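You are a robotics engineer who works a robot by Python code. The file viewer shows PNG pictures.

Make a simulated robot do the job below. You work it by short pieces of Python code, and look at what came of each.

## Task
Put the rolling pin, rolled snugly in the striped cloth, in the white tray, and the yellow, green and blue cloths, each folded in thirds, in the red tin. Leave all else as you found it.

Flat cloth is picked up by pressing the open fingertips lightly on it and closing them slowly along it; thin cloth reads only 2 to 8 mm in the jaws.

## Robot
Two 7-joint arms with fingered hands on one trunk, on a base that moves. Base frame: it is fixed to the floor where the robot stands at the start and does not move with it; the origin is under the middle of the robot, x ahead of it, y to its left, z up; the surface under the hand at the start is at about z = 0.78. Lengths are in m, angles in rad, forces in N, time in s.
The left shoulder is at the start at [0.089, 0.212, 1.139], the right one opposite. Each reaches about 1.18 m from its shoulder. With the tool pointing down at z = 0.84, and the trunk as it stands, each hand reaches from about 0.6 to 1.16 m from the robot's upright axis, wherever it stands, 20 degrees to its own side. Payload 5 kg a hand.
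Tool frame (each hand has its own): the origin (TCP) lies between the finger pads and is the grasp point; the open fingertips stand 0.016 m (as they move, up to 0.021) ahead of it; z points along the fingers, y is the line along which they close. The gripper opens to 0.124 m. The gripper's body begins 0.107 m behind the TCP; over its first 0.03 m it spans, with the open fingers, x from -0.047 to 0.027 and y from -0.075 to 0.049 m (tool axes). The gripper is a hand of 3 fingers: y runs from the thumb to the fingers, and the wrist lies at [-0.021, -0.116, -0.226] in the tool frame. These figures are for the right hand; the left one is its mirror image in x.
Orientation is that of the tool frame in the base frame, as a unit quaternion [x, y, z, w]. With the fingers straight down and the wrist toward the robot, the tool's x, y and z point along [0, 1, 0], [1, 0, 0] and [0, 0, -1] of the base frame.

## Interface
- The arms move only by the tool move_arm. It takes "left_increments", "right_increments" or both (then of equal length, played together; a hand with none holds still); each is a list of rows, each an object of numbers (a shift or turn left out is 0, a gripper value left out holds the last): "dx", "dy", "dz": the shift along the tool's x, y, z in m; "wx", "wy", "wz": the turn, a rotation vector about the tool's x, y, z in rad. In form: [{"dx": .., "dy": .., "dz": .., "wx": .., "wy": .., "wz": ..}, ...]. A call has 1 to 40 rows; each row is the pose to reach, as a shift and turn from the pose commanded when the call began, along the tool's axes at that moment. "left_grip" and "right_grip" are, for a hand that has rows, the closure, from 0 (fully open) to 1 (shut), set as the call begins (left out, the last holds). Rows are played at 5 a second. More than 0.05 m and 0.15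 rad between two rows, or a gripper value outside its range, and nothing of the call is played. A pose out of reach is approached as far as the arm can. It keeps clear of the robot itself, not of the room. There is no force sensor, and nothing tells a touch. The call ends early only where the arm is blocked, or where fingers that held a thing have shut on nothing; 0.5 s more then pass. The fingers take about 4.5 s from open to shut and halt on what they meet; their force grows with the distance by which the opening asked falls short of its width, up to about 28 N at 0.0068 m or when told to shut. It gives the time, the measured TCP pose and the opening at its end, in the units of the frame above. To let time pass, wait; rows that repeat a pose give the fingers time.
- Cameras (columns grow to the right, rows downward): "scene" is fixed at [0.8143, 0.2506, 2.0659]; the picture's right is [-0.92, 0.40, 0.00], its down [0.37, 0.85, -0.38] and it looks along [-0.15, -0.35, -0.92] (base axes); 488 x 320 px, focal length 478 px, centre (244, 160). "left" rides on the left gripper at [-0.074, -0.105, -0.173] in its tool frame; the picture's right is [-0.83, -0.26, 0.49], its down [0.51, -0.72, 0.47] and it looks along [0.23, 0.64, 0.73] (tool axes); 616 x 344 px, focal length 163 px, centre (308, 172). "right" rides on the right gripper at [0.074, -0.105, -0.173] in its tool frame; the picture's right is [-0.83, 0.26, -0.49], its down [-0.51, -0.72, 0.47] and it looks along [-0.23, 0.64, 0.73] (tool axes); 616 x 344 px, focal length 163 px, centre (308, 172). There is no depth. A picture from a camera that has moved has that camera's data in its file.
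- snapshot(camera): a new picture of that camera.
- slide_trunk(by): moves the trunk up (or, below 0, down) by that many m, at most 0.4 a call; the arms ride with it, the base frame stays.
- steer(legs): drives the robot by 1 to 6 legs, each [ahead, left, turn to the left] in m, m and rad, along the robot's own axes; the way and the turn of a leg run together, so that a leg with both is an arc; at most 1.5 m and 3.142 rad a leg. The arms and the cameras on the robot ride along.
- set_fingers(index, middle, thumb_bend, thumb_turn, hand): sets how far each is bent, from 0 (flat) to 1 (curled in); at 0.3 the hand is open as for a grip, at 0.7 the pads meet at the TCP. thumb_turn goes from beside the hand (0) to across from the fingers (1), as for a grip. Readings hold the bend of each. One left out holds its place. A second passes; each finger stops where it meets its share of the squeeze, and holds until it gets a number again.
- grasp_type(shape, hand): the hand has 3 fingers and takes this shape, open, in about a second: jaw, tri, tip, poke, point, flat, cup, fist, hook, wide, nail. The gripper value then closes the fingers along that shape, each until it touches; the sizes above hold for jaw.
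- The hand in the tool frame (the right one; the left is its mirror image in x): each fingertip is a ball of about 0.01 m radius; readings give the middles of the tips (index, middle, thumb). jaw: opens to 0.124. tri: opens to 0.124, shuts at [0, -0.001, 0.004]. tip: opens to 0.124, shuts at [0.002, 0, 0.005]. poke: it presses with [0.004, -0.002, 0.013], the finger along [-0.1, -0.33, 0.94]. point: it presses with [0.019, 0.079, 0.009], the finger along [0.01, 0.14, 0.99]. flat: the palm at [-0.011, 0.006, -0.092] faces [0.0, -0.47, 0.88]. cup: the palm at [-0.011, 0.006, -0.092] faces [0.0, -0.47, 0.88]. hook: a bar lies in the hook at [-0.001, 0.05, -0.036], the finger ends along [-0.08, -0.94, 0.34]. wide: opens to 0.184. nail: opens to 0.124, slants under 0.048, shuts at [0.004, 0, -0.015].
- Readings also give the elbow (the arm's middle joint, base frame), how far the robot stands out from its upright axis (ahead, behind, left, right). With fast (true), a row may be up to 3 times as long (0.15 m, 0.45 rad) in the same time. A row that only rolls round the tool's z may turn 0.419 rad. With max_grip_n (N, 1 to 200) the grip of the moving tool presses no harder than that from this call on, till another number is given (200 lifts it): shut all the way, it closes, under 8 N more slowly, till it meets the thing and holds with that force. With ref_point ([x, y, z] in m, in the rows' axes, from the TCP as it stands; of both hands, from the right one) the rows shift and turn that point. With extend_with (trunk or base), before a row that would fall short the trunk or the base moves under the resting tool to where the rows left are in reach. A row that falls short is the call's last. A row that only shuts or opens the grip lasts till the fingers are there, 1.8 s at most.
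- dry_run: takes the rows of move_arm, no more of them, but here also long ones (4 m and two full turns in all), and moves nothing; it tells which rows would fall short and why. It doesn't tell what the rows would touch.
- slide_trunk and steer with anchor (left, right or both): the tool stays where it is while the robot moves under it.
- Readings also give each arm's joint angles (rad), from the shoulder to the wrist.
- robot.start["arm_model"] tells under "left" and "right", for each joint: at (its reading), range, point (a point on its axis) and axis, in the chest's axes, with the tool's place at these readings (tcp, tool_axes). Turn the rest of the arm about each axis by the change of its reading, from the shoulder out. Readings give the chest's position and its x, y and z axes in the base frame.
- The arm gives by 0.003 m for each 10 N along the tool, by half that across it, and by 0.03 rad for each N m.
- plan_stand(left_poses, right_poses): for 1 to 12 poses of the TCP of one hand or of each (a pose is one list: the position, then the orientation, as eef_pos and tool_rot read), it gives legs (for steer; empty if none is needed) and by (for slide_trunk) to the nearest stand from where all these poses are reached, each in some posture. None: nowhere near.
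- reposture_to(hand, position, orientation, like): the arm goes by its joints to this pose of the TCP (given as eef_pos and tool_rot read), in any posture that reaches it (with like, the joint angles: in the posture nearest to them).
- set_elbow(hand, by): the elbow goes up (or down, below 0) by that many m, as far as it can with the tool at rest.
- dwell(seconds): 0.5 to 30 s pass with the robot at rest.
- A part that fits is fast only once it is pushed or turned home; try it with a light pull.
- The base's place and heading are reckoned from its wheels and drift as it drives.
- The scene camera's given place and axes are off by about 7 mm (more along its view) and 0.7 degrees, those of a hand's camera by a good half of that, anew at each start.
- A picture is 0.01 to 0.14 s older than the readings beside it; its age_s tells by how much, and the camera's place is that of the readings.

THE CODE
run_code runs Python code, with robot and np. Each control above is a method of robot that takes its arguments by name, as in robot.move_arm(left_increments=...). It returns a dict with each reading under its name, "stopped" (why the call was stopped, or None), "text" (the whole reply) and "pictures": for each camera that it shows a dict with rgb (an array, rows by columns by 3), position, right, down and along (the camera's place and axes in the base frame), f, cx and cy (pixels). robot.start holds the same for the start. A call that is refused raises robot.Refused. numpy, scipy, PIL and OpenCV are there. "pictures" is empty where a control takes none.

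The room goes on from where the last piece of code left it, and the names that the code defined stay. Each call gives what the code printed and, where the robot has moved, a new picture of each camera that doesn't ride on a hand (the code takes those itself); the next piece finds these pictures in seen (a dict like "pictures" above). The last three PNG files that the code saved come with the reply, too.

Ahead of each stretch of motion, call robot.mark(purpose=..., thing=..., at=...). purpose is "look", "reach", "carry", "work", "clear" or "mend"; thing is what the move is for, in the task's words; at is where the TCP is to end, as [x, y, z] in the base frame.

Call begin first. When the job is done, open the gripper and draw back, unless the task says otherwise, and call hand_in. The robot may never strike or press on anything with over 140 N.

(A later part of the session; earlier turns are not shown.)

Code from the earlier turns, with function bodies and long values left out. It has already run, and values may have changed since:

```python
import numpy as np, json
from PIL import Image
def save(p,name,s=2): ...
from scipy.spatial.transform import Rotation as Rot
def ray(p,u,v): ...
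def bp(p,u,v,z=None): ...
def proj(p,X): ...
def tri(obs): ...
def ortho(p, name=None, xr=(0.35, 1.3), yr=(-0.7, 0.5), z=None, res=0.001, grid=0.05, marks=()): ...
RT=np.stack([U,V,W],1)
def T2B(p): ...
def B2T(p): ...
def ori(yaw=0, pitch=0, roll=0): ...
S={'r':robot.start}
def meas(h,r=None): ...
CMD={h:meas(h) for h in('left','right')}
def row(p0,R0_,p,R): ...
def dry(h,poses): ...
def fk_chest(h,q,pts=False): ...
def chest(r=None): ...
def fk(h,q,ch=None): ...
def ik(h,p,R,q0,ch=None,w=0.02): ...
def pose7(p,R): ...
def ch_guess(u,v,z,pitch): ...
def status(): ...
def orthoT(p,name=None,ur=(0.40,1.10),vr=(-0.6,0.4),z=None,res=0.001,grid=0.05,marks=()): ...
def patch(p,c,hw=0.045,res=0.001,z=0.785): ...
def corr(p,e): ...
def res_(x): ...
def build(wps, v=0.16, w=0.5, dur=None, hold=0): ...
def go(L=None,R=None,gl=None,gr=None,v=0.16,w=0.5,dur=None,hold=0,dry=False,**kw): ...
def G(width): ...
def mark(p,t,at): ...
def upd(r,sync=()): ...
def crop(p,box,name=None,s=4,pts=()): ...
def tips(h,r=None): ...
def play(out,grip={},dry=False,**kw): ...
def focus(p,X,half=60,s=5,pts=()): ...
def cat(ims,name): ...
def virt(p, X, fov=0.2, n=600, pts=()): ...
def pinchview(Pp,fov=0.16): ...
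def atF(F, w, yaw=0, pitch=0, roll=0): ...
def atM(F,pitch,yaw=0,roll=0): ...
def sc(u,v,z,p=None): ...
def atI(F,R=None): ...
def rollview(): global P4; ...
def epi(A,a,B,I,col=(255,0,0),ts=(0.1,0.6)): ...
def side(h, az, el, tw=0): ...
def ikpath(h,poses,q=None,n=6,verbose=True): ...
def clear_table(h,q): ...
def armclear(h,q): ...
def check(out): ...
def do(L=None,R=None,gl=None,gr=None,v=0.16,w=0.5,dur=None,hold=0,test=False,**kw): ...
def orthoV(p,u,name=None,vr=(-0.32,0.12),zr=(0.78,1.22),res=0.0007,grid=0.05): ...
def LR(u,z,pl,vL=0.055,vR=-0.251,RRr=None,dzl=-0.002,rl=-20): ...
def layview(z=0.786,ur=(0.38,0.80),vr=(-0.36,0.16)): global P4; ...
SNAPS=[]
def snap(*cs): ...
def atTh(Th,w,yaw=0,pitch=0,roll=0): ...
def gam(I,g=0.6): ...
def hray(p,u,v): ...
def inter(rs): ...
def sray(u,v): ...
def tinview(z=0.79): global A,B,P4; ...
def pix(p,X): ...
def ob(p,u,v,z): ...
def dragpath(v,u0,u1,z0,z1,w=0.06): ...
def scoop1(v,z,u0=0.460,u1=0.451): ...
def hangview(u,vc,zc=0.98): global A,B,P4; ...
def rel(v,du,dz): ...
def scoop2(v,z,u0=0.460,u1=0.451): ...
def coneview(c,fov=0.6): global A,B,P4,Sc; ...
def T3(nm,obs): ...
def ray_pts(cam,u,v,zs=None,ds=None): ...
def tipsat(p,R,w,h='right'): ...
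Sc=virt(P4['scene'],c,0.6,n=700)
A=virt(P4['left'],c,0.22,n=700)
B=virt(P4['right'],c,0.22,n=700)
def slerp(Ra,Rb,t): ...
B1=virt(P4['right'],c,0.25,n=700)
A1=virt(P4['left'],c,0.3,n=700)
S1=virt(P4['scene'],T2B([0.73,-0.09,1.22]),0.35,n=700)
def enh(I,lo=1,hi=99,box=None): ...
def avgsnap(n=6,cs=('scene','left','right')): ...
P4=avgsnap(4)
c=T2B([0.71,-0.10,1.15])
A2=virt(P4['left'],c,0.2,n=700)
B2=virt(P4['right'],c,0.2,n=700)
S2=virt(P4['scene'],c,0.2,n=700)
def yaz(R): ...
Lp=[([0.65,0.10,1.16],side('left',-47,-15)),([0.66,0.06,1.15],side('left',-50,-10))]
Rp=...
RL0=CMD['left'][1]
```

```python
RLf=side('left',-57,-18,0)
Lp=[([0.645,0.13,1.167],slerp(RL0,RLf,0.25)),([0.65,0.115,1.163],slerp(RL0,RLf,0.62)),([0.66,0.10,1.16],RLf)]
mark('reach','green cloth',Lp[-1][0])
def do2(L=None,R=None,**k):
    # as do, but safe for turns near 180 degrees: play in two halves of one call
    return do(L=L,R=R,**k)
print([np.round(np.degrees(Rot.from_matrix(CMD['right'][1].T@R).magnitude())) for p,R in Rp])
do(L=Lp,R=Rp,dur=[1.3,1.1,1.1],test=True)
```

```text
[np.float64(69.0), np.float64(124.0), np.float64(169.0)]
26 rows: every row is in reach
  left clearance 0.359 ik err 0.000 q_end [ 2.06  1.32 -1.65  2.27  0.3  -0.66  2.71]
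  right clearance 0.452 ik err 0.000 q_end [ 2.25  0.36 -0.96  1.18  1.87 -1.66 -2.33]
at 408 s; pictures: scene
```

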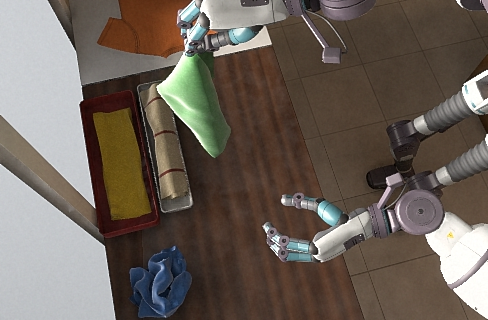

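```python
do(L=Lp,R=Rp,dur=[1.3,1.1,1.1],hold=2);status()
coneview([0.76,-0.07,1.24],0.5)
```

```text
28 rows: every row is in reach
  left clearance 0.359 ik err 0.000 q_end [ 2.06  1.32 -1.65  2.27  0.3  -0.66  2.71]
  right clearance 0.452 ik err 0.000 q_end [ 2.25  0.36 -0.96  1.18  1.87 -1.66 -2.33]
left T [0.6623 0.1008 1.1579] err(T) [ 2.3  0.8 -2.1] rot err [ 0.005  0.003 -0.005] w 0.0452 q [2.084, 1.314, -1.672, 2.26, 0.311, -0.648, 2.702] elbow [0.162 0.563 1.236]
right T [ 0.7604 -0.0791  1.4292] err(T) [ 0.4  0.9 -0.8] rot err [-0.002 -0.     0.004] w 0.0 q [2.278, 0.375, -1.019, 1.178, 1.918, -1.632, -2.342] elbow [ 0.437 -0.464  1.355]
t 413.6
cams [0.498 0.163 1.279] [ 0.741 -0.265  1.537]
at 414 s; pictures: scene, c1.png, c2.png
```

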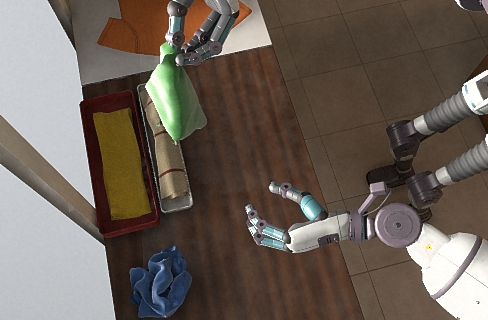

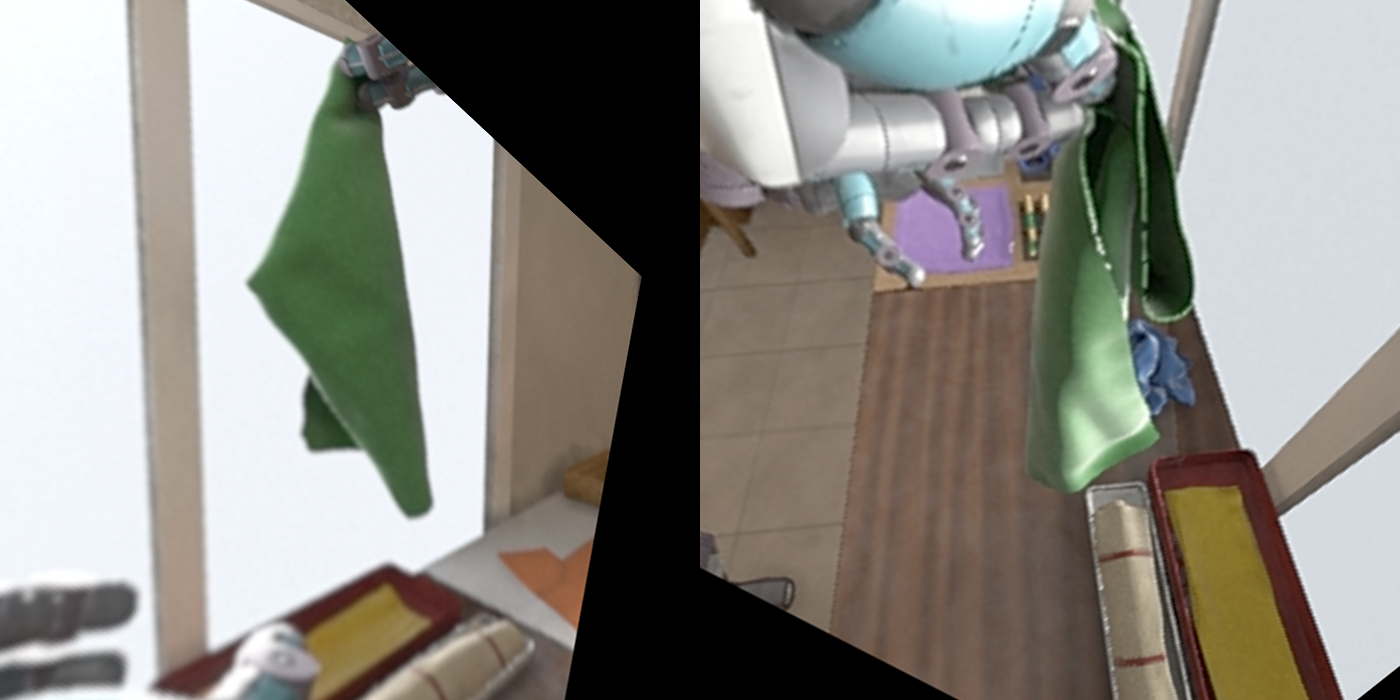

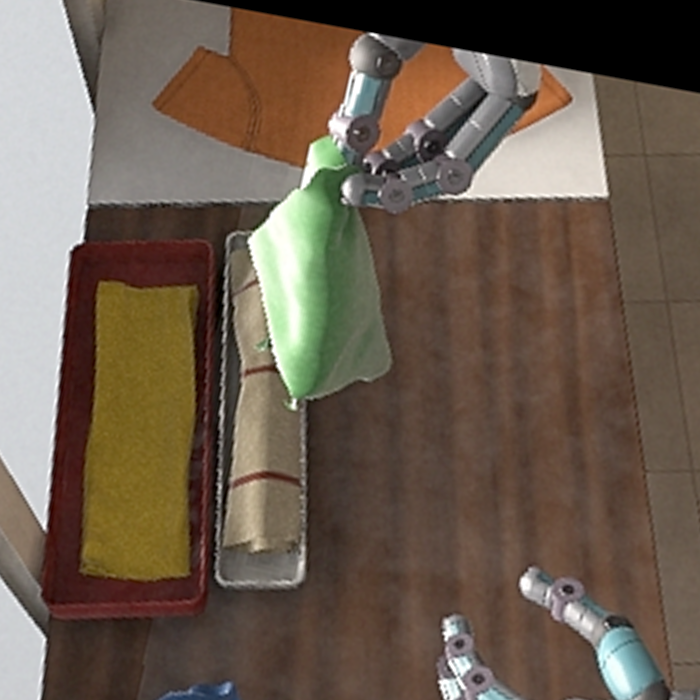

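```python
T3('apex',[(A.cam,248,283),(Sc.cam,300,400)])
T3('low',[(A.cam,418,515),(Sc.cam,380,378),(B.cam,365,490)])
for nm,sp in (('s1',(291,407)),('s2',(260,347))):
    T3(nm+' L',[(A.cam,308,450),(Sc.cam,*sp)]);T3(nm+' R',[(B.cam,458,437),(Sc.cam,*sp)])
T3('LR',[(A.cam,308,450),(B.cam,458,437)])
T3('loop',[(B.cam,470,320),(Sc.cam,250,240)])
c=T2B([0.78,-0.05,1.15]);A2=virt(P4['left'],c,0.22,n=700);B2=virt(P4['right'],c,0.22,n=700);S2=virt(P4['scene'],c,0.22,n=700)
cat([gam(A2,0.55),gam(B2,0.9)],'c1.png');S2.save('c2.png')
```

```text
apex [ 0.794 -0.008  1.287] [0.0002 0.0002]
low [ 0.749 -0.126  1.101] [0.0063 0.0164 0.0185]
s1 L [ 0.805 -0.066  1.156] [0. 0.]
s1 R [ 0.83  -0.09   1.122] [0.0244 0.0244]
s2 L [ 0.837 -0.107  1.147] [0.0158 0.0158]
s2 R [ 0.835 -0.113  1.169] [0.0063 0.0063]
LR [ 0.851 -0.101  1.138] [0.0009 0.0009]
loop [ 0.824 -0.111  1.321] [0.0028 0.0028]
at 414 s; pictures: c1.png, c2.png
```

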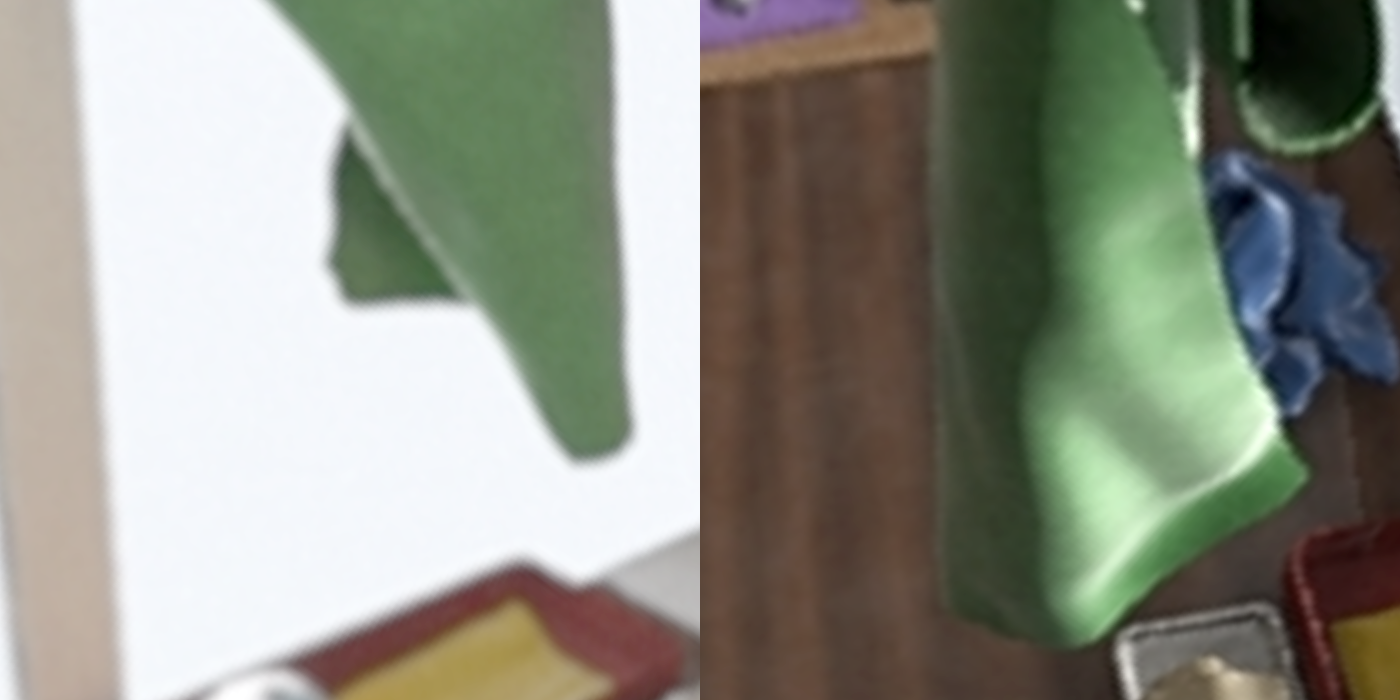

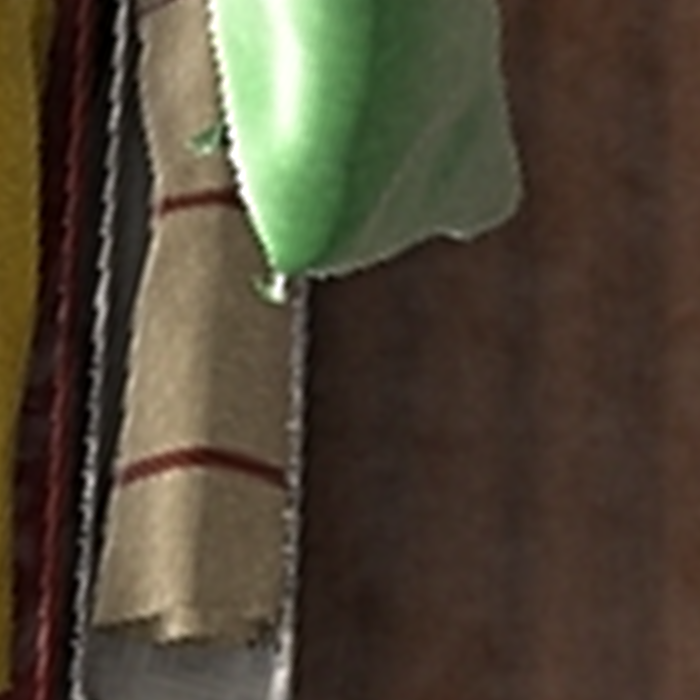

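```python
for az,el in ((-90,-10),(-100,-10),(-100,0),(-110,-10),(-100,10)):
    Rl=side('left',az,el);zl=(RT.T@Rl)[:,2];t_=np.array([0.80,-0.08,1.17])
    print(az,el);q=ikpath('left',[(t_-0.09*zl,Rl),(t_,Rl)],n=10)
```

```text
-90 -10
left [ 2.32  0.9  -2.03  1.6   0.5   0.29  2.64] 0.0 0.0 elb [0.32 0.46 1.3 ] wr [0.68 0.23 1.2 ]
left [ 2.19  0.81 -1.86  1.63  0.54  0.13  2.56] 0.0 0.0 elb [0.36 0.43 1.27] wr [0.68 0.15 1.19]
-100 -10
left [ 2.36  0.79 -2.16  1.39  0.5   0.59  2.7 ] 0.0 0.0 elb [0.35 0.43 1.33] wr [0.74 0.25 1.2 ]
left [ 2.3   0.73 -2.06  1.49  0.55  0.43  2.61] 0.0 0.0 elb [0.37 0.4  1.31] wr [0.73 0.16 1.19]
-100 0
left [ 2.08  0.84 -1.8   1.38  0.37  0.6   2.78] 0.0 0.0 elb [0.35 0.44 1.24] wr [0.74 0.25 1.15]
left [ 2.04  0.77 -1.74  1.47  0.4   0.43  2.71] 0.0 0.0 elb [0.37 0.42 1.22] wr [0.73 0.16 1.15]
-110 -10
left [ 2.34  0.66 -2.21  1.15  0.48  0.89  2.75] 0.0 0.0 elb [0.39 0.38 1.33] wr [0.8  0.26 1.2 ]
left [ 2.33  0.64 -2.16  1.32  0.52  0.71  2.67] 0.0 0.0 elb [0.4  0.37 1.32] wr [0.77 0.17 1.19]
-100 10
left [ 1.78  0.83 -1.43  1.36  0.24  0.61  2.85] 0.0 0.0 elb [0.34 0.44 1.15] wr [0.74 0.24 1.09]
left [ 1.77  0.76 -1.41  1.46  0.25  0.44  2.82] 0.0 0.0 elb [0.36 0.41 1.14] wr [0.72 0.16 1.11]
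at 414 s; pictures: none, as the robot has not moved
```

```python
Rl=side('left',-98,-8);zl=(RT.T@Rl)[:,2];t_=np.array([0.80,-0.08,1.172]);RL0=CMD['left'][1]
Lp=[([0.745,0.07,1.172],slerp(RL0,Rl,0.55)),(t_-0.095*zl,Rl)]
mark('reach','green cloth',t_)
do(L=Lp,dur=[0.9,0.9],gl=G(0.04),hold=1);status()
P4=snap();c=T2B([0.80,-0.08,1.17]);A2=virt(P4['left'],c,0.22,n=700);B2=virt(P4['right'],c,0.22,n=700);S2=virt(P4['scene'],c,0.22,n=700)
cat([gam(A2,0.6),gam(B2,0.9)],'c1.png');S2.save('c2.png')
```

```text
10 rows: every row is in reach
  left clearance 0.345 ik err 0.000 q_end [ 2.29  0.84 -2.03  1.43  0.42  0.54  2.74]
left T [0.8156 0.0139 1.1829] err(T) [ 2.5  0.8 -2.3] rot err [ 0.001 -0.006 -0.002] w 0.0391 q [2.351, 0.803, -2.154, 1.414, 0.578, 0.574, 2.639] elbow [0.348 0.432 1.321]
right T [ 0.7599 -0.0787  1.4299] err(T) [-0.1  1.3 -0.1] rot err [-0.002 -0.     0.004] w 0.0 q [2.276, 0.377, -1.019, 1.18, 1.918, -1.63, -2.34] elbow [ 0.437 -0.464  1.355]
t 416.3
at 417 s; pictures: scene, c1.png, c2.png
```

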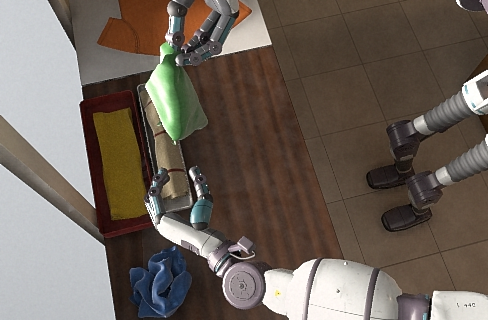

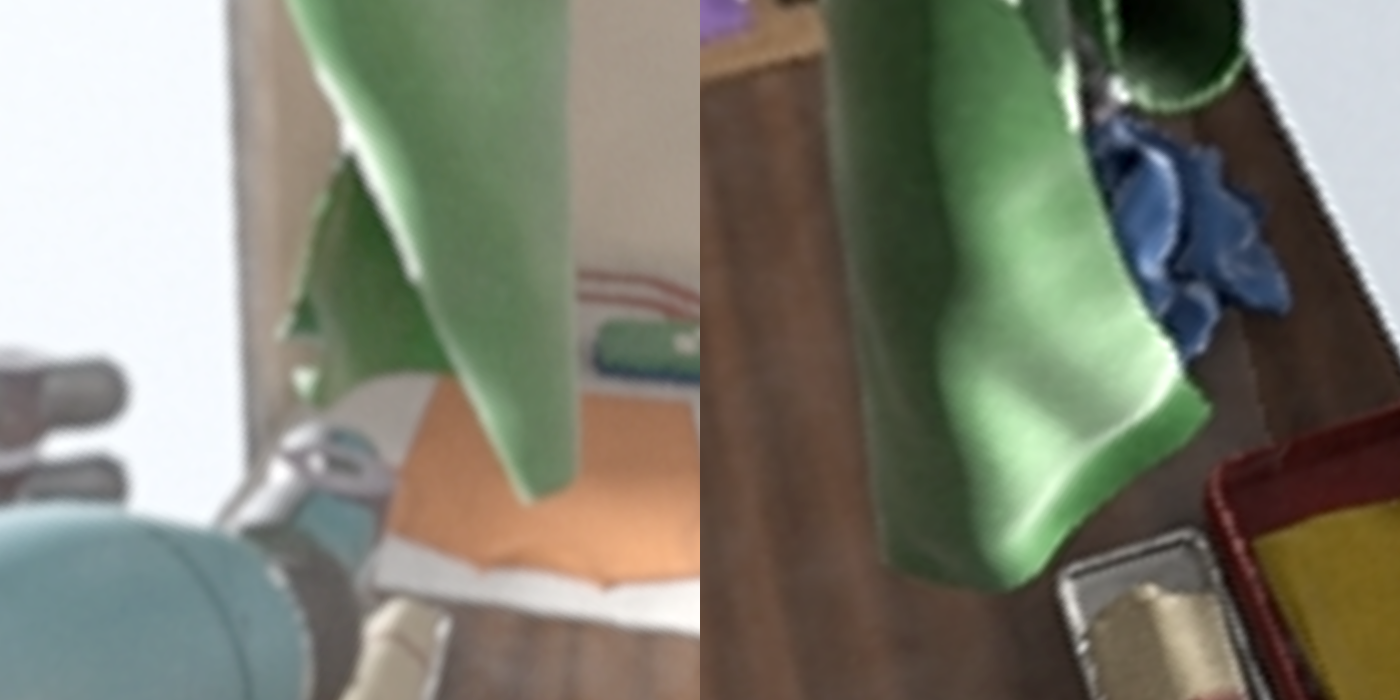

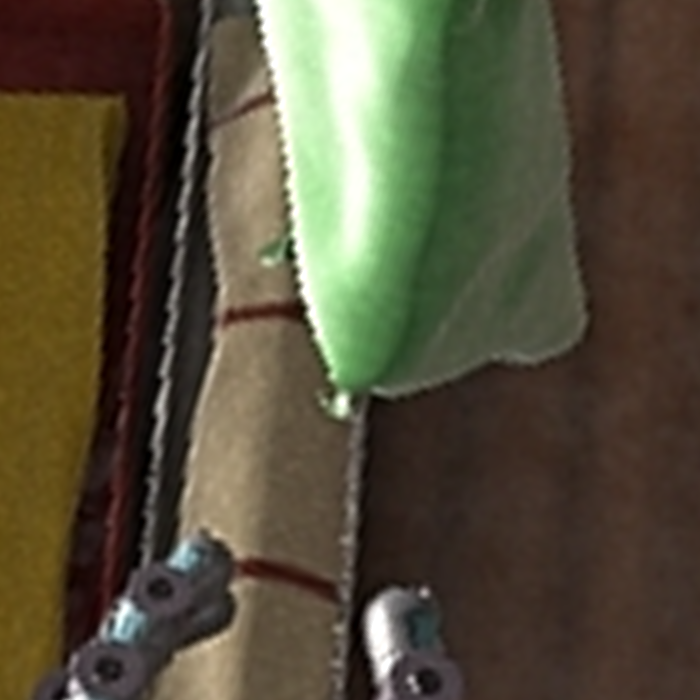

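```python
Pprev=SNAPS[-2][1];A3=virt(Pprev['left'],T2B([0.78,-0.05,1.15]),0.22,n=700)
T3('s1 LL',[(A2.cam,316,410),(A3.cam,347,300)])
T3('s1curl LL',[(A2.cam,297,375),(A3.cam,329,262)])
T3('s1 LS',[(A2.cam,316,410),(S2.cam,343,418)])
T3('s1curl LS',[(A2.cam,297,375),(S2.cam,320,402)])
T3('s2 LS',[(A2.cam,280,338),(S2.cam,262,262)])
T3('s2 LR',[(A2.cam,280,338),(B2.cam,512,410)])
T3('low LL',[(A2.cam,533,500),(A3.cam,577,460)])
T3('low2 LL',[(A2.cam,575,475),(A3.cam,632,440)])
T3('apexLS',[(A.cam,248,283),(S2.cam,352,392)])
tp=[T2B(x) for x in tips('left')] if False else None
p_,R_=meas('left');pts=tipsat(B2T(p_),R_,0.0391,'left')
for x in pts: print(np.round(B2T(x),3),np.round(proj(A2.cam,x)[0]),np.round(proj(S2.cam,x)[0]))
c=T2B([0.805,-0.07,1.17]);cat([gam(virt(P4['left'],c,0.1,n=700),0.7),enh(virt(P4['left'],c,0.1,n=700))],'c1.png')
```

```text
s1 LL [ 0.808 -0.07   1.154] [0.0012 0.0012]
s1curl LL [ 0.813 -0.066  1.167] [0.0012 0.0012]
s1 LS [ 0.803 -0.061  1.158] [0.0026 0.0026]
s1curl LS [ 0.81  -0.061  1.168] [0.0019 0.0019]
s2 LS [ 0.833 -0.114  1.159] [0.0017 0.0017]
s2 LR [ 0.839 -0.113  1.161] [0.0049 0.0049]
low LL [ 0.741 -0.115  1.107] [0.0015 0.0015]
low2 LL [ 0.727 -0.124  1.115] [0.0028 0.0028]
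apexLS [ 0.794 -0.008  1.287] [0.0001 0.0001]
[0.845 0.004 1.19 ] [ 83. 378.] [180. 561.]
[0.845 0.007 1.166] [ 85. 473.] [182. 601.]
[0.785 0.014 1.182] [313. 454.] [376. 616.]
at 417 s; pictures: c1.png
```

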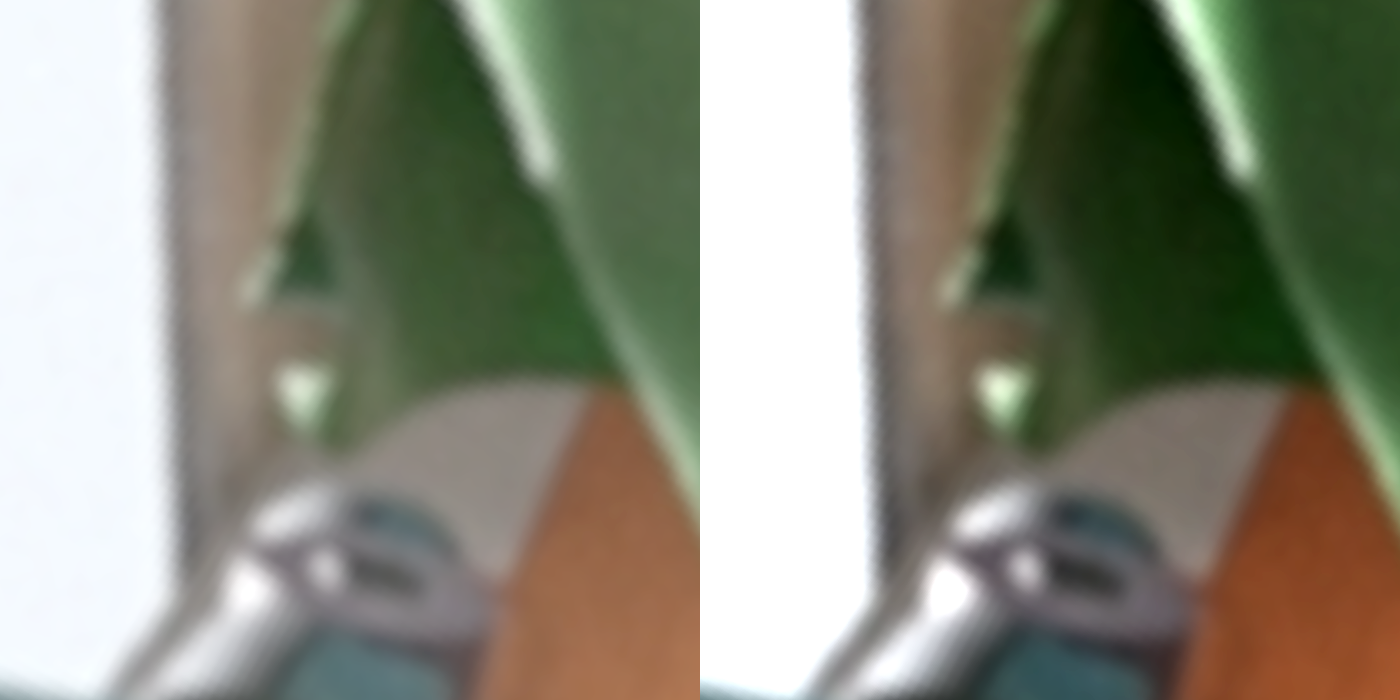

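```python
Rl=side('left',-107,-6);zl=(RT.T@Rl)[:,2];t_=np.array([0.802,-0.083,1.178])
Lp=[(t_-0.05*zl,slerp(CMD['left'][1],Rl,0.8)),(t_,Rl)]
do(L=Lp,dur=[0.7,0.8],gl=G(0.028),hold=1);status()
P4=snap();c=T2B([0.80,-0.08,1.17]);A2=virt(P4['left'],c,0.16,n=700);B2=virt(P4['right'],c,0.22,n=700);S2=virt(P4['scene'],c,0.22,n=700)
cat([gam(A2,0.6),gam(B2,0.9)],'c1.png');S2.save('c2.png')
```

```text
9 rows: every row is in reach
  left clearance 0.329 ik err 0.000 q_end [ 2.3   0.67 -2.11  1.36  0.59  0.65  2.64]
left T [ 0.8049 -0.0825  1.1754] err(T) [ 2.9  0.5 -2.6] rot err [-0.003  0.004 -0.003] w 0.0277 q [2.299, 0.66, -2.122, 1.354, 0.6, 0.651, 2.634] elbow [0.392 0.377 1.314]
right T [ 0.7602 -0.0791  1.4296] err(T) [ 0.2  0.9 -0.4] rot err [-0.002 -0.     0.004] w 0.0 q [2.276, 0.377, -1.019, 1.18, 1.918, -1.63, -2.34] elbow [ 0.437 -0.464  1.355]
t 418.9
at 419 s; pictures: scene, c1.png, c2.png
```

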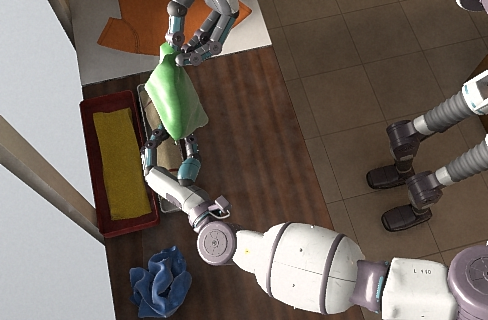

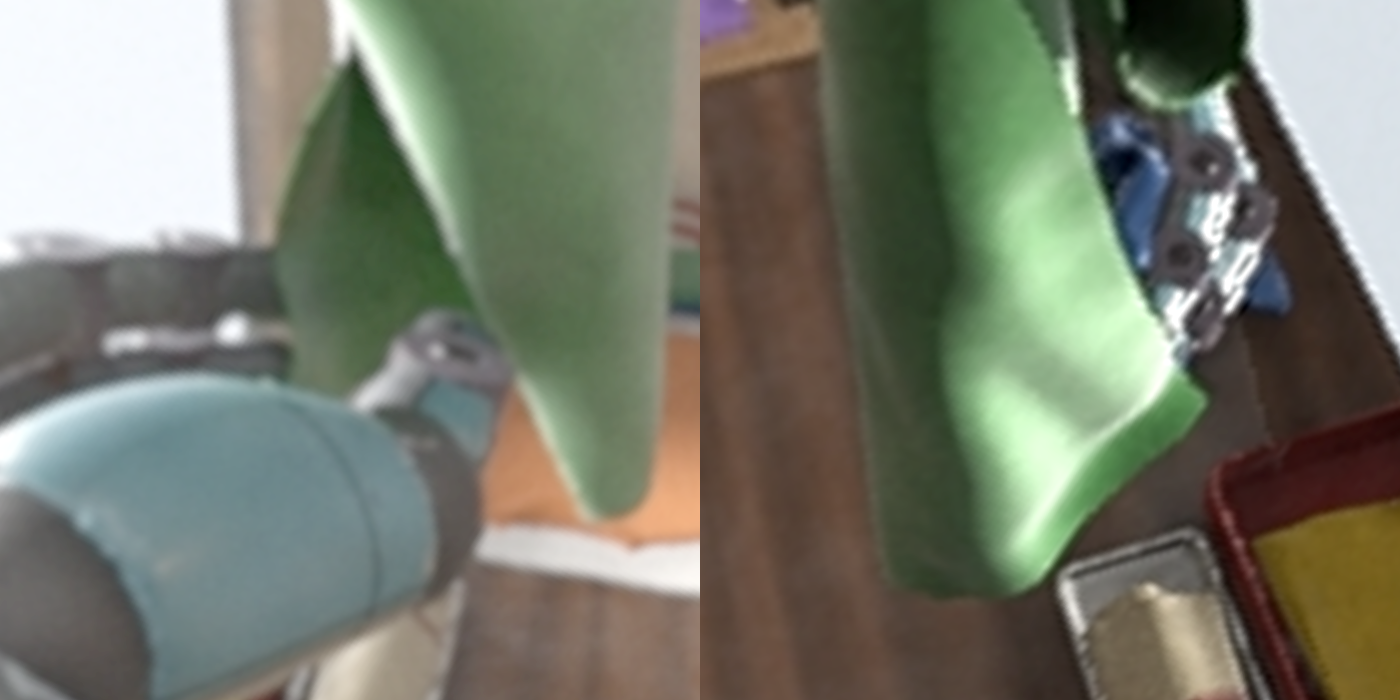

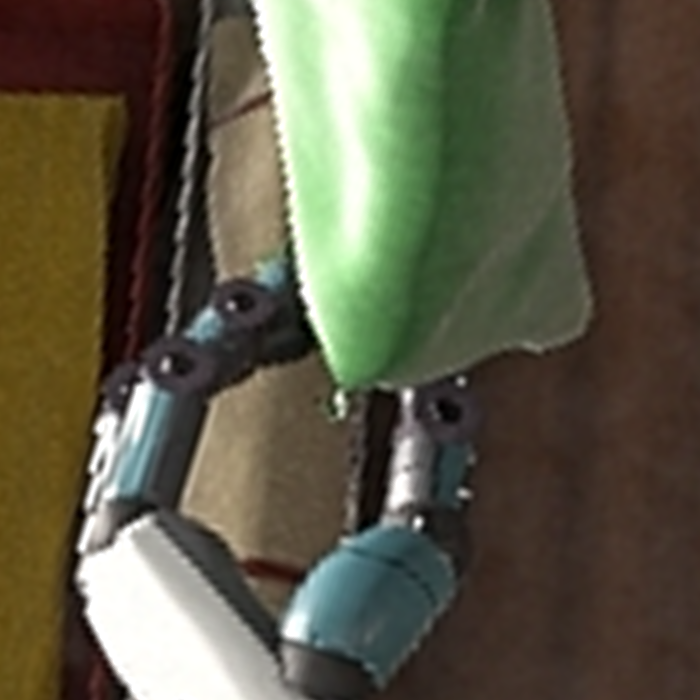

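```python
do(L=[(t_,Rl)],dur=[0.4],gl=1,hold=3,max_grip_n=25);status()
P4=snap();c=T2B([0.80,-0.08,1.17]);A2=virt(P4['left'],c,0.16,n=700);B2=virt(P4['right'],c,0.22,n=700);S2=virt(P4['scene'],c,0.22,n=700)
cat([gam(A2,0.6),gam(B2,0.9)],'c1.png');S2.save('c2.png')
```

```text
5 rows: every row is in reach
  left clearance 0.329 ik err 0.000 q_end [ 2.3   0.66 -2.12  1.36  0.6   0.65  2.63]
left T [ 0.805  -0.0824  1.1756] err(T) [ 3.   0.6 -2.4] rot err [-0.002  0.002 -0.002] w 0.0 q [2.299, 0.66, -2.122, 1.354, 0.6, 0.651, 2.634] elbow [0.392 0.377 1.314]
right T [ 0.7602 -0.0793  1.4296] err(T) [ 0.2  0.7 -0.4] rot err [-0.002 -0.     0.004] w 0.0 q [2.276, 0.377, -1.019, 1.18, 1.918, -1.63, -2.34] elbow [ 0.437 -0.464  1.355]
t 421.9
at 422 s; pictures: scene, c1.png, c2.png
```

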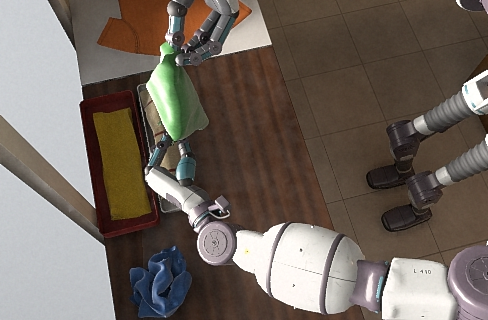

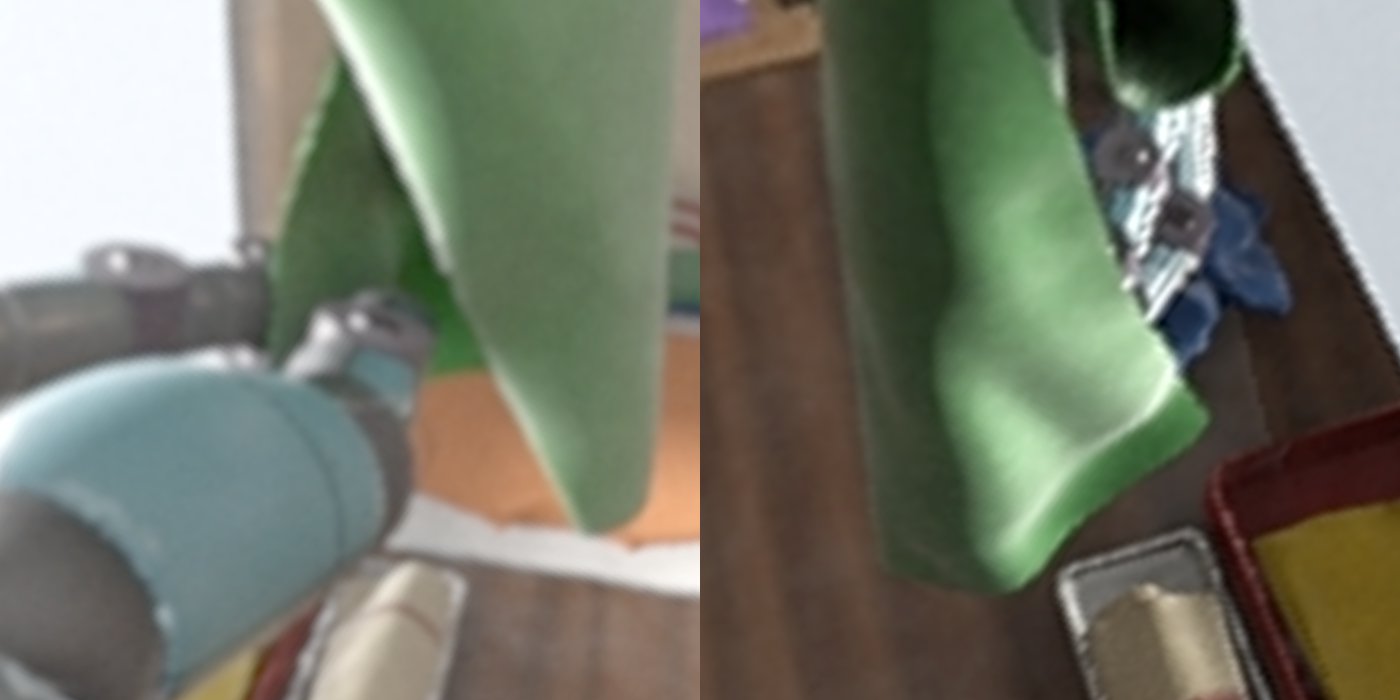

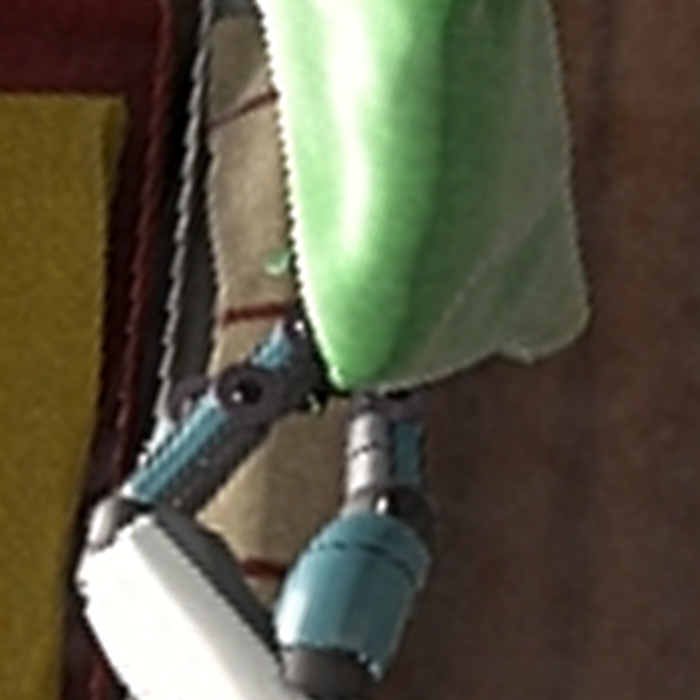

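```python
RLf=ori(0,30,8);RL0=CMD['left'][1];print(np.round(RT.T@RLf,2))
Lp=[([0.795,0.035,1.215],slerp(RL0,RLf,0.35)),([0.765,0.135,1.32],slerp(RL0,RLf,0.8))]
Rp=[([0.76,-0.10,1.415],side('right',28,-35,-195)),([0.755,-0.10,1.35],side('right',12,-42,-155))]
q=ikpath('left',Lp+[([0.74,0.10,1.42],RLf)])
Rp2=[([0.745,-0.115,1.345],side('right',14,-42,-145)),([0.70,-0.14,1.28],side('right',35,-35,-85)),([0.65,-0.10,1.17],side('right',52,-18,-15))]
q=ikpath('right',Rp+Rp2)
do(L=Lp,R=Rp,dur=[1.3,1.4],test=True)
```

```text
[[-0.07  0.87  0.5 ]
 [ 0.99 -0.    0.14]
 [ 0.12  0.5  -0.86]]
left [ 2.78  0.73 -2.52  1.58  0.27  0.34  2.75] 0.0 0.0 elb [0.3  0.41 1.46] wr [0.68 0.24 1.32]
left [ 2.92  0.89 -2.41  1.58 -0.58  0.36  2.95] 0.035 0.44 elb [0.23 0.47 1.46] wr [0.64 0.3  1.44]
left [ 2.92  0.87 -2.14  1.51 -0.94  0.62  2.95] 0.048 0.71 elb [0.23 0.45 1.48] wr [0.62 0.26 1.57]
right [ 2.2   0.5  -1.    1.36  1.9  -1.33 -1.67] 0.0 0.0 elb [ 0.42 -0.52  1.32] wr [ 0.67 -0.27  1.59]
right [ 2.09  0.66 -1.08  1.74  1.35 -0.89 -0.47] 0.0 0.0 elb [ 0.39 -0.58  1.27] wr [ 0.6  -0.25  1.48]
right [ 2.04  0.71 -1.06  1.82  1.24 -0.84 -0.27] 0.0 0.0 elb [ 0.38 -0.6   1.25] wr [ 0.58 -0.27  1.46]
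right [ 1.48  0.71 -0.67  2.13  0.53 -0.83  0.75] 0.0 0.0 elb [ 0.33 -0.61  1.05] wr [ 0.5  -0.29  1.31]
right [ 0.97  0.24 -0.41  2.31  0.06 -1.21  1.54] 0.0 0.0 elb [ 0.25 -0.41  0.84] wr [ 0.42 -0.22  1.19]
15 rows: left hand would fall short: row 10, 11, 12, 13, 14, 15 (row 10: joint 3, 7 at its end (1 is at the shoulder); short by 0.024 m and 0.14 rad; another posture of the arm reaches the last pose; with extend_with the robot looks for a place from which the rows are in reach)
left fingertips at the last pose, as now bent (base frame): [[0.784, 0.005, 1.316], [0.782, 0.032, 1.311], [0.773, 0.017, 1.31]]
right fingertips at the last pose, as now bent (base frame): [[0.73, -0.203, 1.341], [0.745, -0.218, 1.358], [0.731, -0.221, 1.344]]
  left clearance 0.343 ik err 0.035 q_end [ 2.92  0.89 -2.41  1.58 -0.58  0.36  2.95]
  right clearance 0.411 ik err 0.000 q_end [ 2.07  0.65 -1.07  1.74  1.34 -0.9  -0.48]
at 422 s; pictures: scene
```

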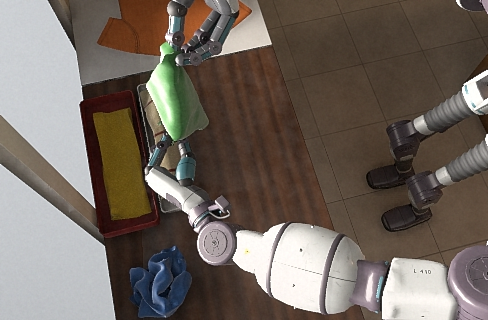

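```python
def jpose(h,q,pT):
    q=np.array(q,float);p=T2B(pT)
    for _ in range(30):
        p0=fk(h,q)[0];J=np.array([(fk(h,q+1e-4*np.eye(7)[i])[0]-p0)/1e-4 for i in range(4)]).T
        q[:4]+=J.T@np.linalg.solve(J@J.T+1e-4*np.eye(3),p-p0)
    return (np.array(pT,float),fk(h,q)[1]),q
qa=np.array(S['r']['left_joint angles'])
qb,e,er=ik('left',T2B([0.74,0.10,1.42]),RLf,np.array([2.31,0.38,-1.21,1.74,0.59,-1.81,1.08]));print(np.round(qb,2),e,er)
Lall=[]
for f,p in ((0.15,[0.80,-0.02,1.19]),(0.3,[0.79,0.045,1.215]),(0.5,[0.775,0.105,1.265]),(0.7,[0.76,0.135,1.33]),(0.85,[0.75,0.125,1.38]),(1,[0.74,0.10,1.42])):
    P_,q_=jpose('left',qa+(qb-qa)*f,p);Lall.append(P_);print(f,np.round(q_,2),'z',np.round((RT.T@P_[1])[:,2],2),'x',np.round((RT.T@P_[1])[:,0],2))
q=ikpath('left',Lall)
```

```text
[ 2.23  0.78 -1.07  1.84  0.79 -1.57  0.83] 5.6900950140079425e-06 6.842920510954765e-05
0.15 [ 2.29  0.86 -2.    1.58  0.63  0.32  2.36] z [-0.02 -0.97 -0.23] x [ 0.16  0.22 -0.96]
0.3 [ 2.28  1.03 -1.86  1.76  0.66 -0.02  2.09] z [ 0.24 -0.9  -0.37] x [ 0.23  0.43 -0.88]
0.5 [ 2.26  1.14 -1.64  1.92  0.7  -0.46  1.73] z [ 0.5  -0.64 -0.58] x [ 0.19  0.73 -0.65]
0.7 [ 2.24  1.1  -1.4   1.98  0.74 -0.91  1.37] z [ 0.63 -0.3  -0.72] x [ 0.07  0.94 -0.33]
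0.85 [ 2.23  0.97 -1.23  1.95  0.76 -1.24  1.1 ] z [ 0.61 -0.05 -0.79] x [-0.02  1.   -0.09]
1 [ 2.23  0.78 -1.07  1.84  0.79 -1.57  0.83] z [ 0.5   0.14 -0.86] x [-0.07  0.99  0.12]
left [ 2.29  0.86 -1.99  1.58  0.61  0.31  2.38] 0.0 0.0 elb [0.33 0.45 1.3 ] wr [0.69 0.21 1.2 ]
left [ 2.29  1.03 -1.86  1.76  0.53 -0.02  2.22] 0.0 0.0 elb [0.27 0.5  1.29] wr [0.63 0.24 1.25]
left [ 2.57  1.1  -2.03  1.92  0.51 -0.38  2.04] 0.0 0.0 elb [0.23 0.52 1.34] wr [0.57 0.24 1.32]
left [ 2.86  1.03 -2.18  1.98  0.68 -0.69  1.72] 0.0 0.0 elb [0.21 0.51 1.42] wr [0.53 0.2  1.41]
left [ 2.92  0.93 -2.1   1.95  0.87 -0.93  1.43] 0.0 0.0 elb [0.22 0.47 1.46] wr [0.52 0.15 1.49]
left [ 2.92  0.8  -1.99  1.84  1.1  -1.15  1.14] 0.0 0.0 elb [0.25 0.43 1.5 ] wr [0.53 0.09 1.56]
at 422 s; pictures: none, as the robot has not moved
```

```python
RR0=CMD['right'][1];Ra_=side('right',28,-35,-195);Rb_=side('right',12,-42,-155)
Rp=[([0.76,-0.085,1.425],slerp(RR0,Ra_,0.45)),([0.76,-0.095,1.415],Ra_),([0.758,-0.10,1.385],slerp(Ra_,Rb_,0.5)),([0.755,-0.10,1.35],Rb_)]
mark('work','green cloth',Lall[3][0])
do(L=Lall[:4],R=Rp,dur=[0.7,0.6,0.7,0.8]);status()
coneview([0.76,0.02,1.22],0.5)
```

```text
14 rows: every row is in reach
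  left clearance 0.334 ik err 0.000 q_end [ 2.83  1.05 -2.13  1.98  0.69 -0.71  1.69]
  right clearance 0.411 ik err 0.000 q_end [ 2.07  0.65 -1.06  1.74  1.34 -0.9  -0.48]
left T [0.763  0.1361 1.3267] err(T) [ 3.   1.1 -3.3] rot err [ 0.008 -0.002 -0.001] w 0.0 q [2.67, 1.082, -1.939, 1.97, 0.724, -0.752, 1.581] elbow [0.22  0.515 1.372]
right T [ 0.7557 -0.0999  1.3486] err(T) [ 0.7  0.1 -1.4] rot err [-0.003 -0.001  0.001] w 0.0 q [2.122, 0.672, -1.141, 1.742, 1.37, -0.85, -0.464] elbow [ 0.388 -0.588  1.278]
t 426.1
cams [0.57  0.106 1.411] [ 0.572 -0.206  1.385]
at 426 s; pictures: scene, c1.png, c2.png
```

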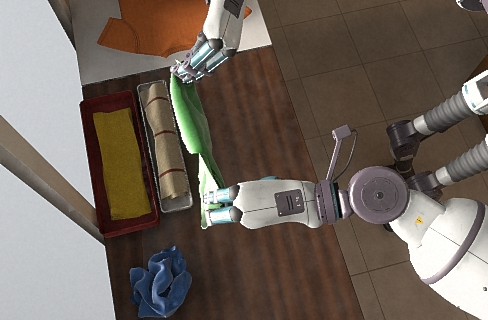

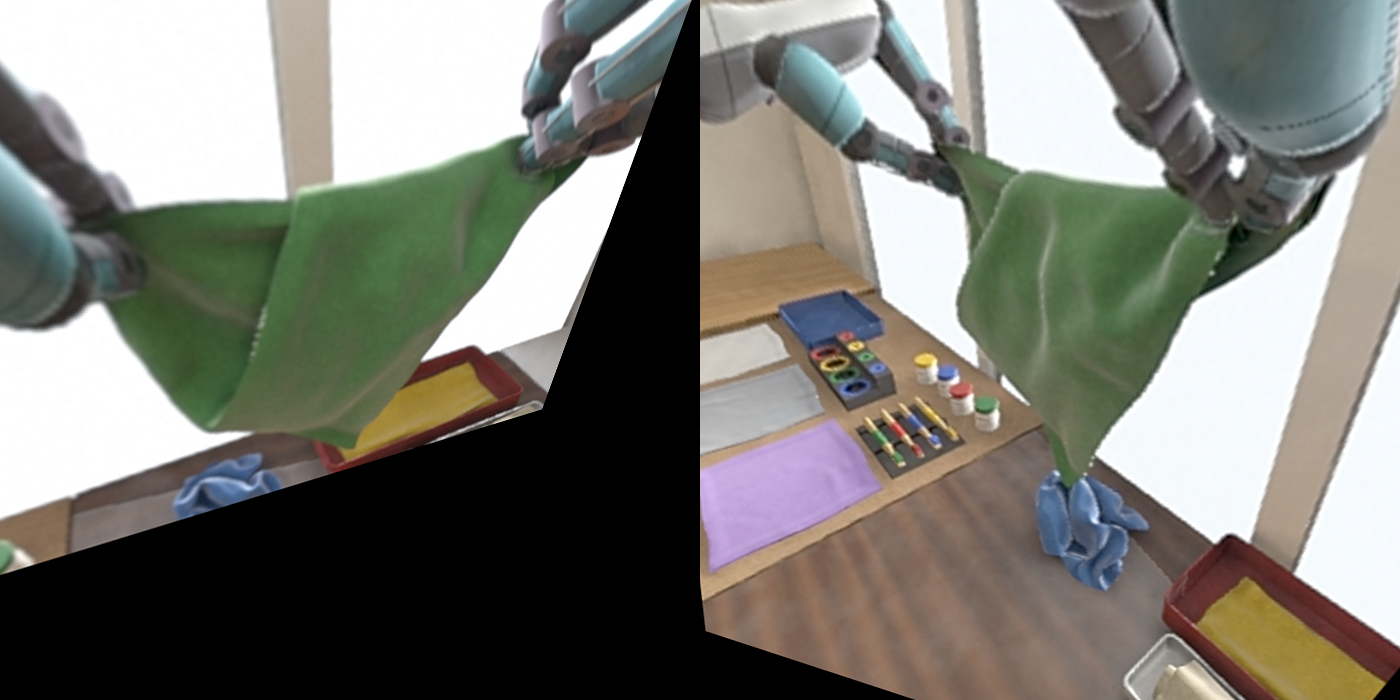

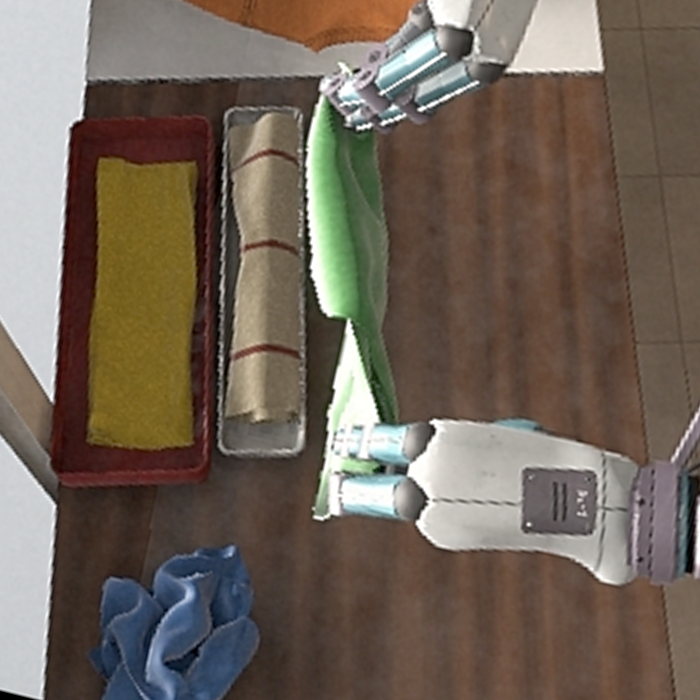

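```python
Lp=[([0.759,0.135,1.335],slerp(Lall[3][1],Lall[4][1],0.1)),([0.756,0.133,1.352],slerp(Lall[3][1],Lall[4][1],0.45)),([0.745,0.112,1.405],slerp(Lall[4][1],Lall[5][1],0.6)),Lall[5]]
Rp=[([0.753,-0.104,1.352],side('right',12,-42,-152)),([0.742,-0.13,1.355],side('right',16,-42,-138)),([0.69,-0.15,1.28],side('right',35,-35,-80)),([0.65,-0.11,1.17],side('right',50,-15,-10))]
mark('work','green cloth',Lall[5][0])
do(L=Lp,R=Rp,dur=[0.8,0.6,1.5,1.8],gr=G(0.036),hold=2);status()
coneview([0.74,0.08,1.2],0.55)
```

```text
28 rows: every row is in reach
  left clearance 0.540 ik err 0.000 q_end [ 2.91  0.8  -1.98  1.84  1.09 -1.15  1.14]
  right clearance 0.130 ik err 0.000 q_end [ 0.97  0.26 -0.43  2.32  0.   -1.24  1.69]
left T [0.7436 0.1013 1.4175] err(T) [ 3.6  1.3 -2.5] rot err [ 0.003 -0.004  0.002] w 0.0 q [2.641, 0.843, -1.63, 1.829, 0.991, -1.318, 1.03] elbow [0.293 0.441 1.425]
right T [ 0.6498 -0.1106  1.1695] err(T) [-0.2 -0.6 -0.5] rot err [-0.001  0.001 -0.   ] w 0.0376 q [1.009, 0.344, -0.492, 2.321, 0.0, -1.232, 1.798] elbow [ 0.254 -0.46   0.857]
t 432.0
cams [0.573 0.008 1.504] [ 0.462 -0.155  1.264]
at 433 s; pictures: scene, c1.png, c2.png
```

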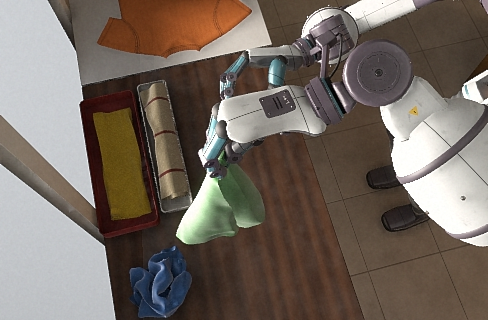

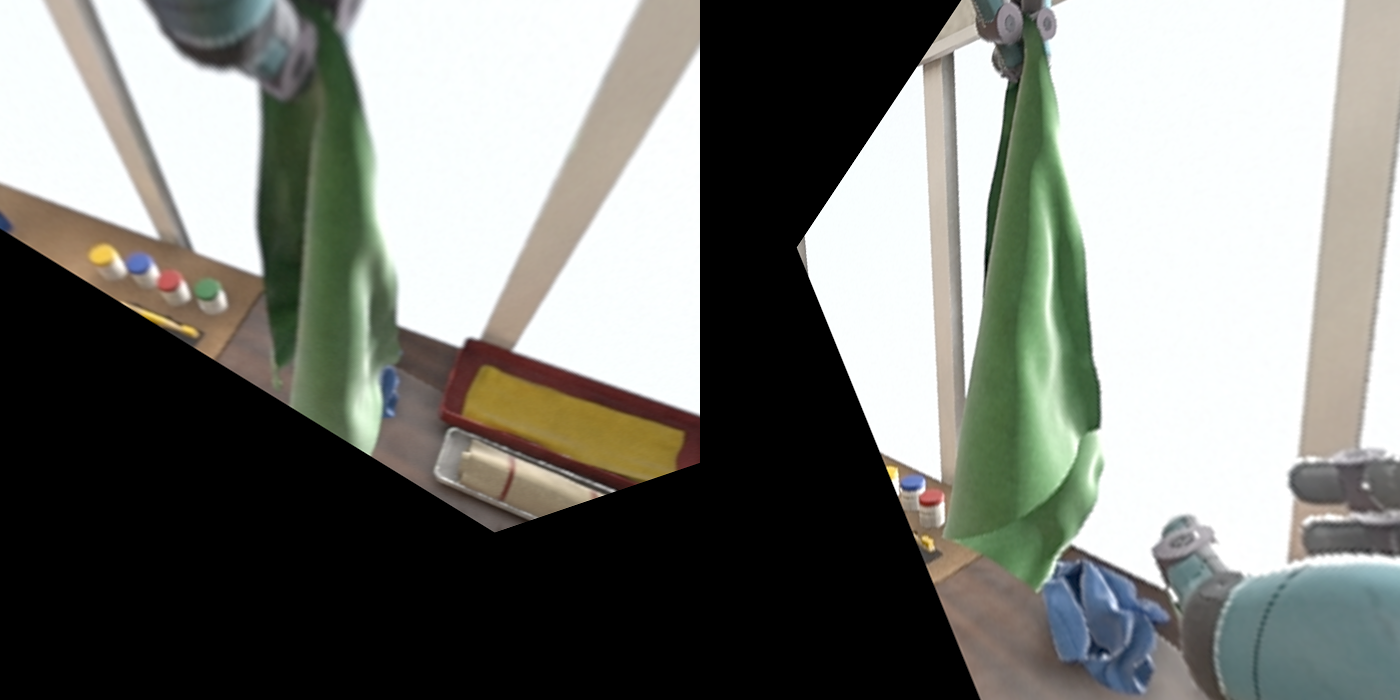

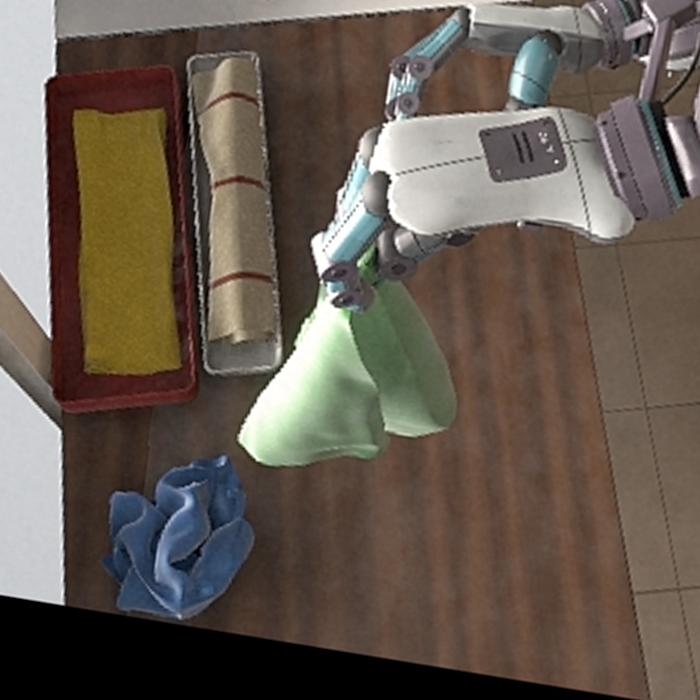

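```python
T3('A',[(A.cam,401,358),(B.cam,400,430)])
T3('A?',[(A.cam,401,358),(B.cam,405,465)])
T3('D',[(A.cam,278,385),(Sc.cam,378,455)])
T3('fold',[(B.cam,245,537),(Sc.cam,445,425)])
T3('farfold',[(B.cam,405,465),(Sc.cam,240,440)])
c=T2B([0.745,0.07,1.16]);A2=virt(P4['left'],c,0.22,n=700);B2=virt(P4['right'],c,0.22,n=700);S2=virt(P4['scene'],c,0.3,n=700)
cat([gam(A2,0.8),gam(B2,0.8)],'c1.png');S2.save('c2.png')
c=T2B([0.745,0.09,1.34]);cat([gam(virt(P4['left'],c,0.22,n=700),0.7),gam(virt(P4['right'],c,0.22,n=700),0.7)],'o1.png')
```

```text
A [0.784 0.053 1.13 ] [0.0069 0.0069]
A? [0.805 0.059 1.091] [0.009 0.009]
D [0.722 0.147 1.118] [0.0004 0.0004]
fold [0.658 0.113 1.065] [0.0005 0.0005]
farfold [0.845 0.103 1.061] [0.0067 0.0067]
at 433 s; pictures: c1.png, c2.png, o1.png
```

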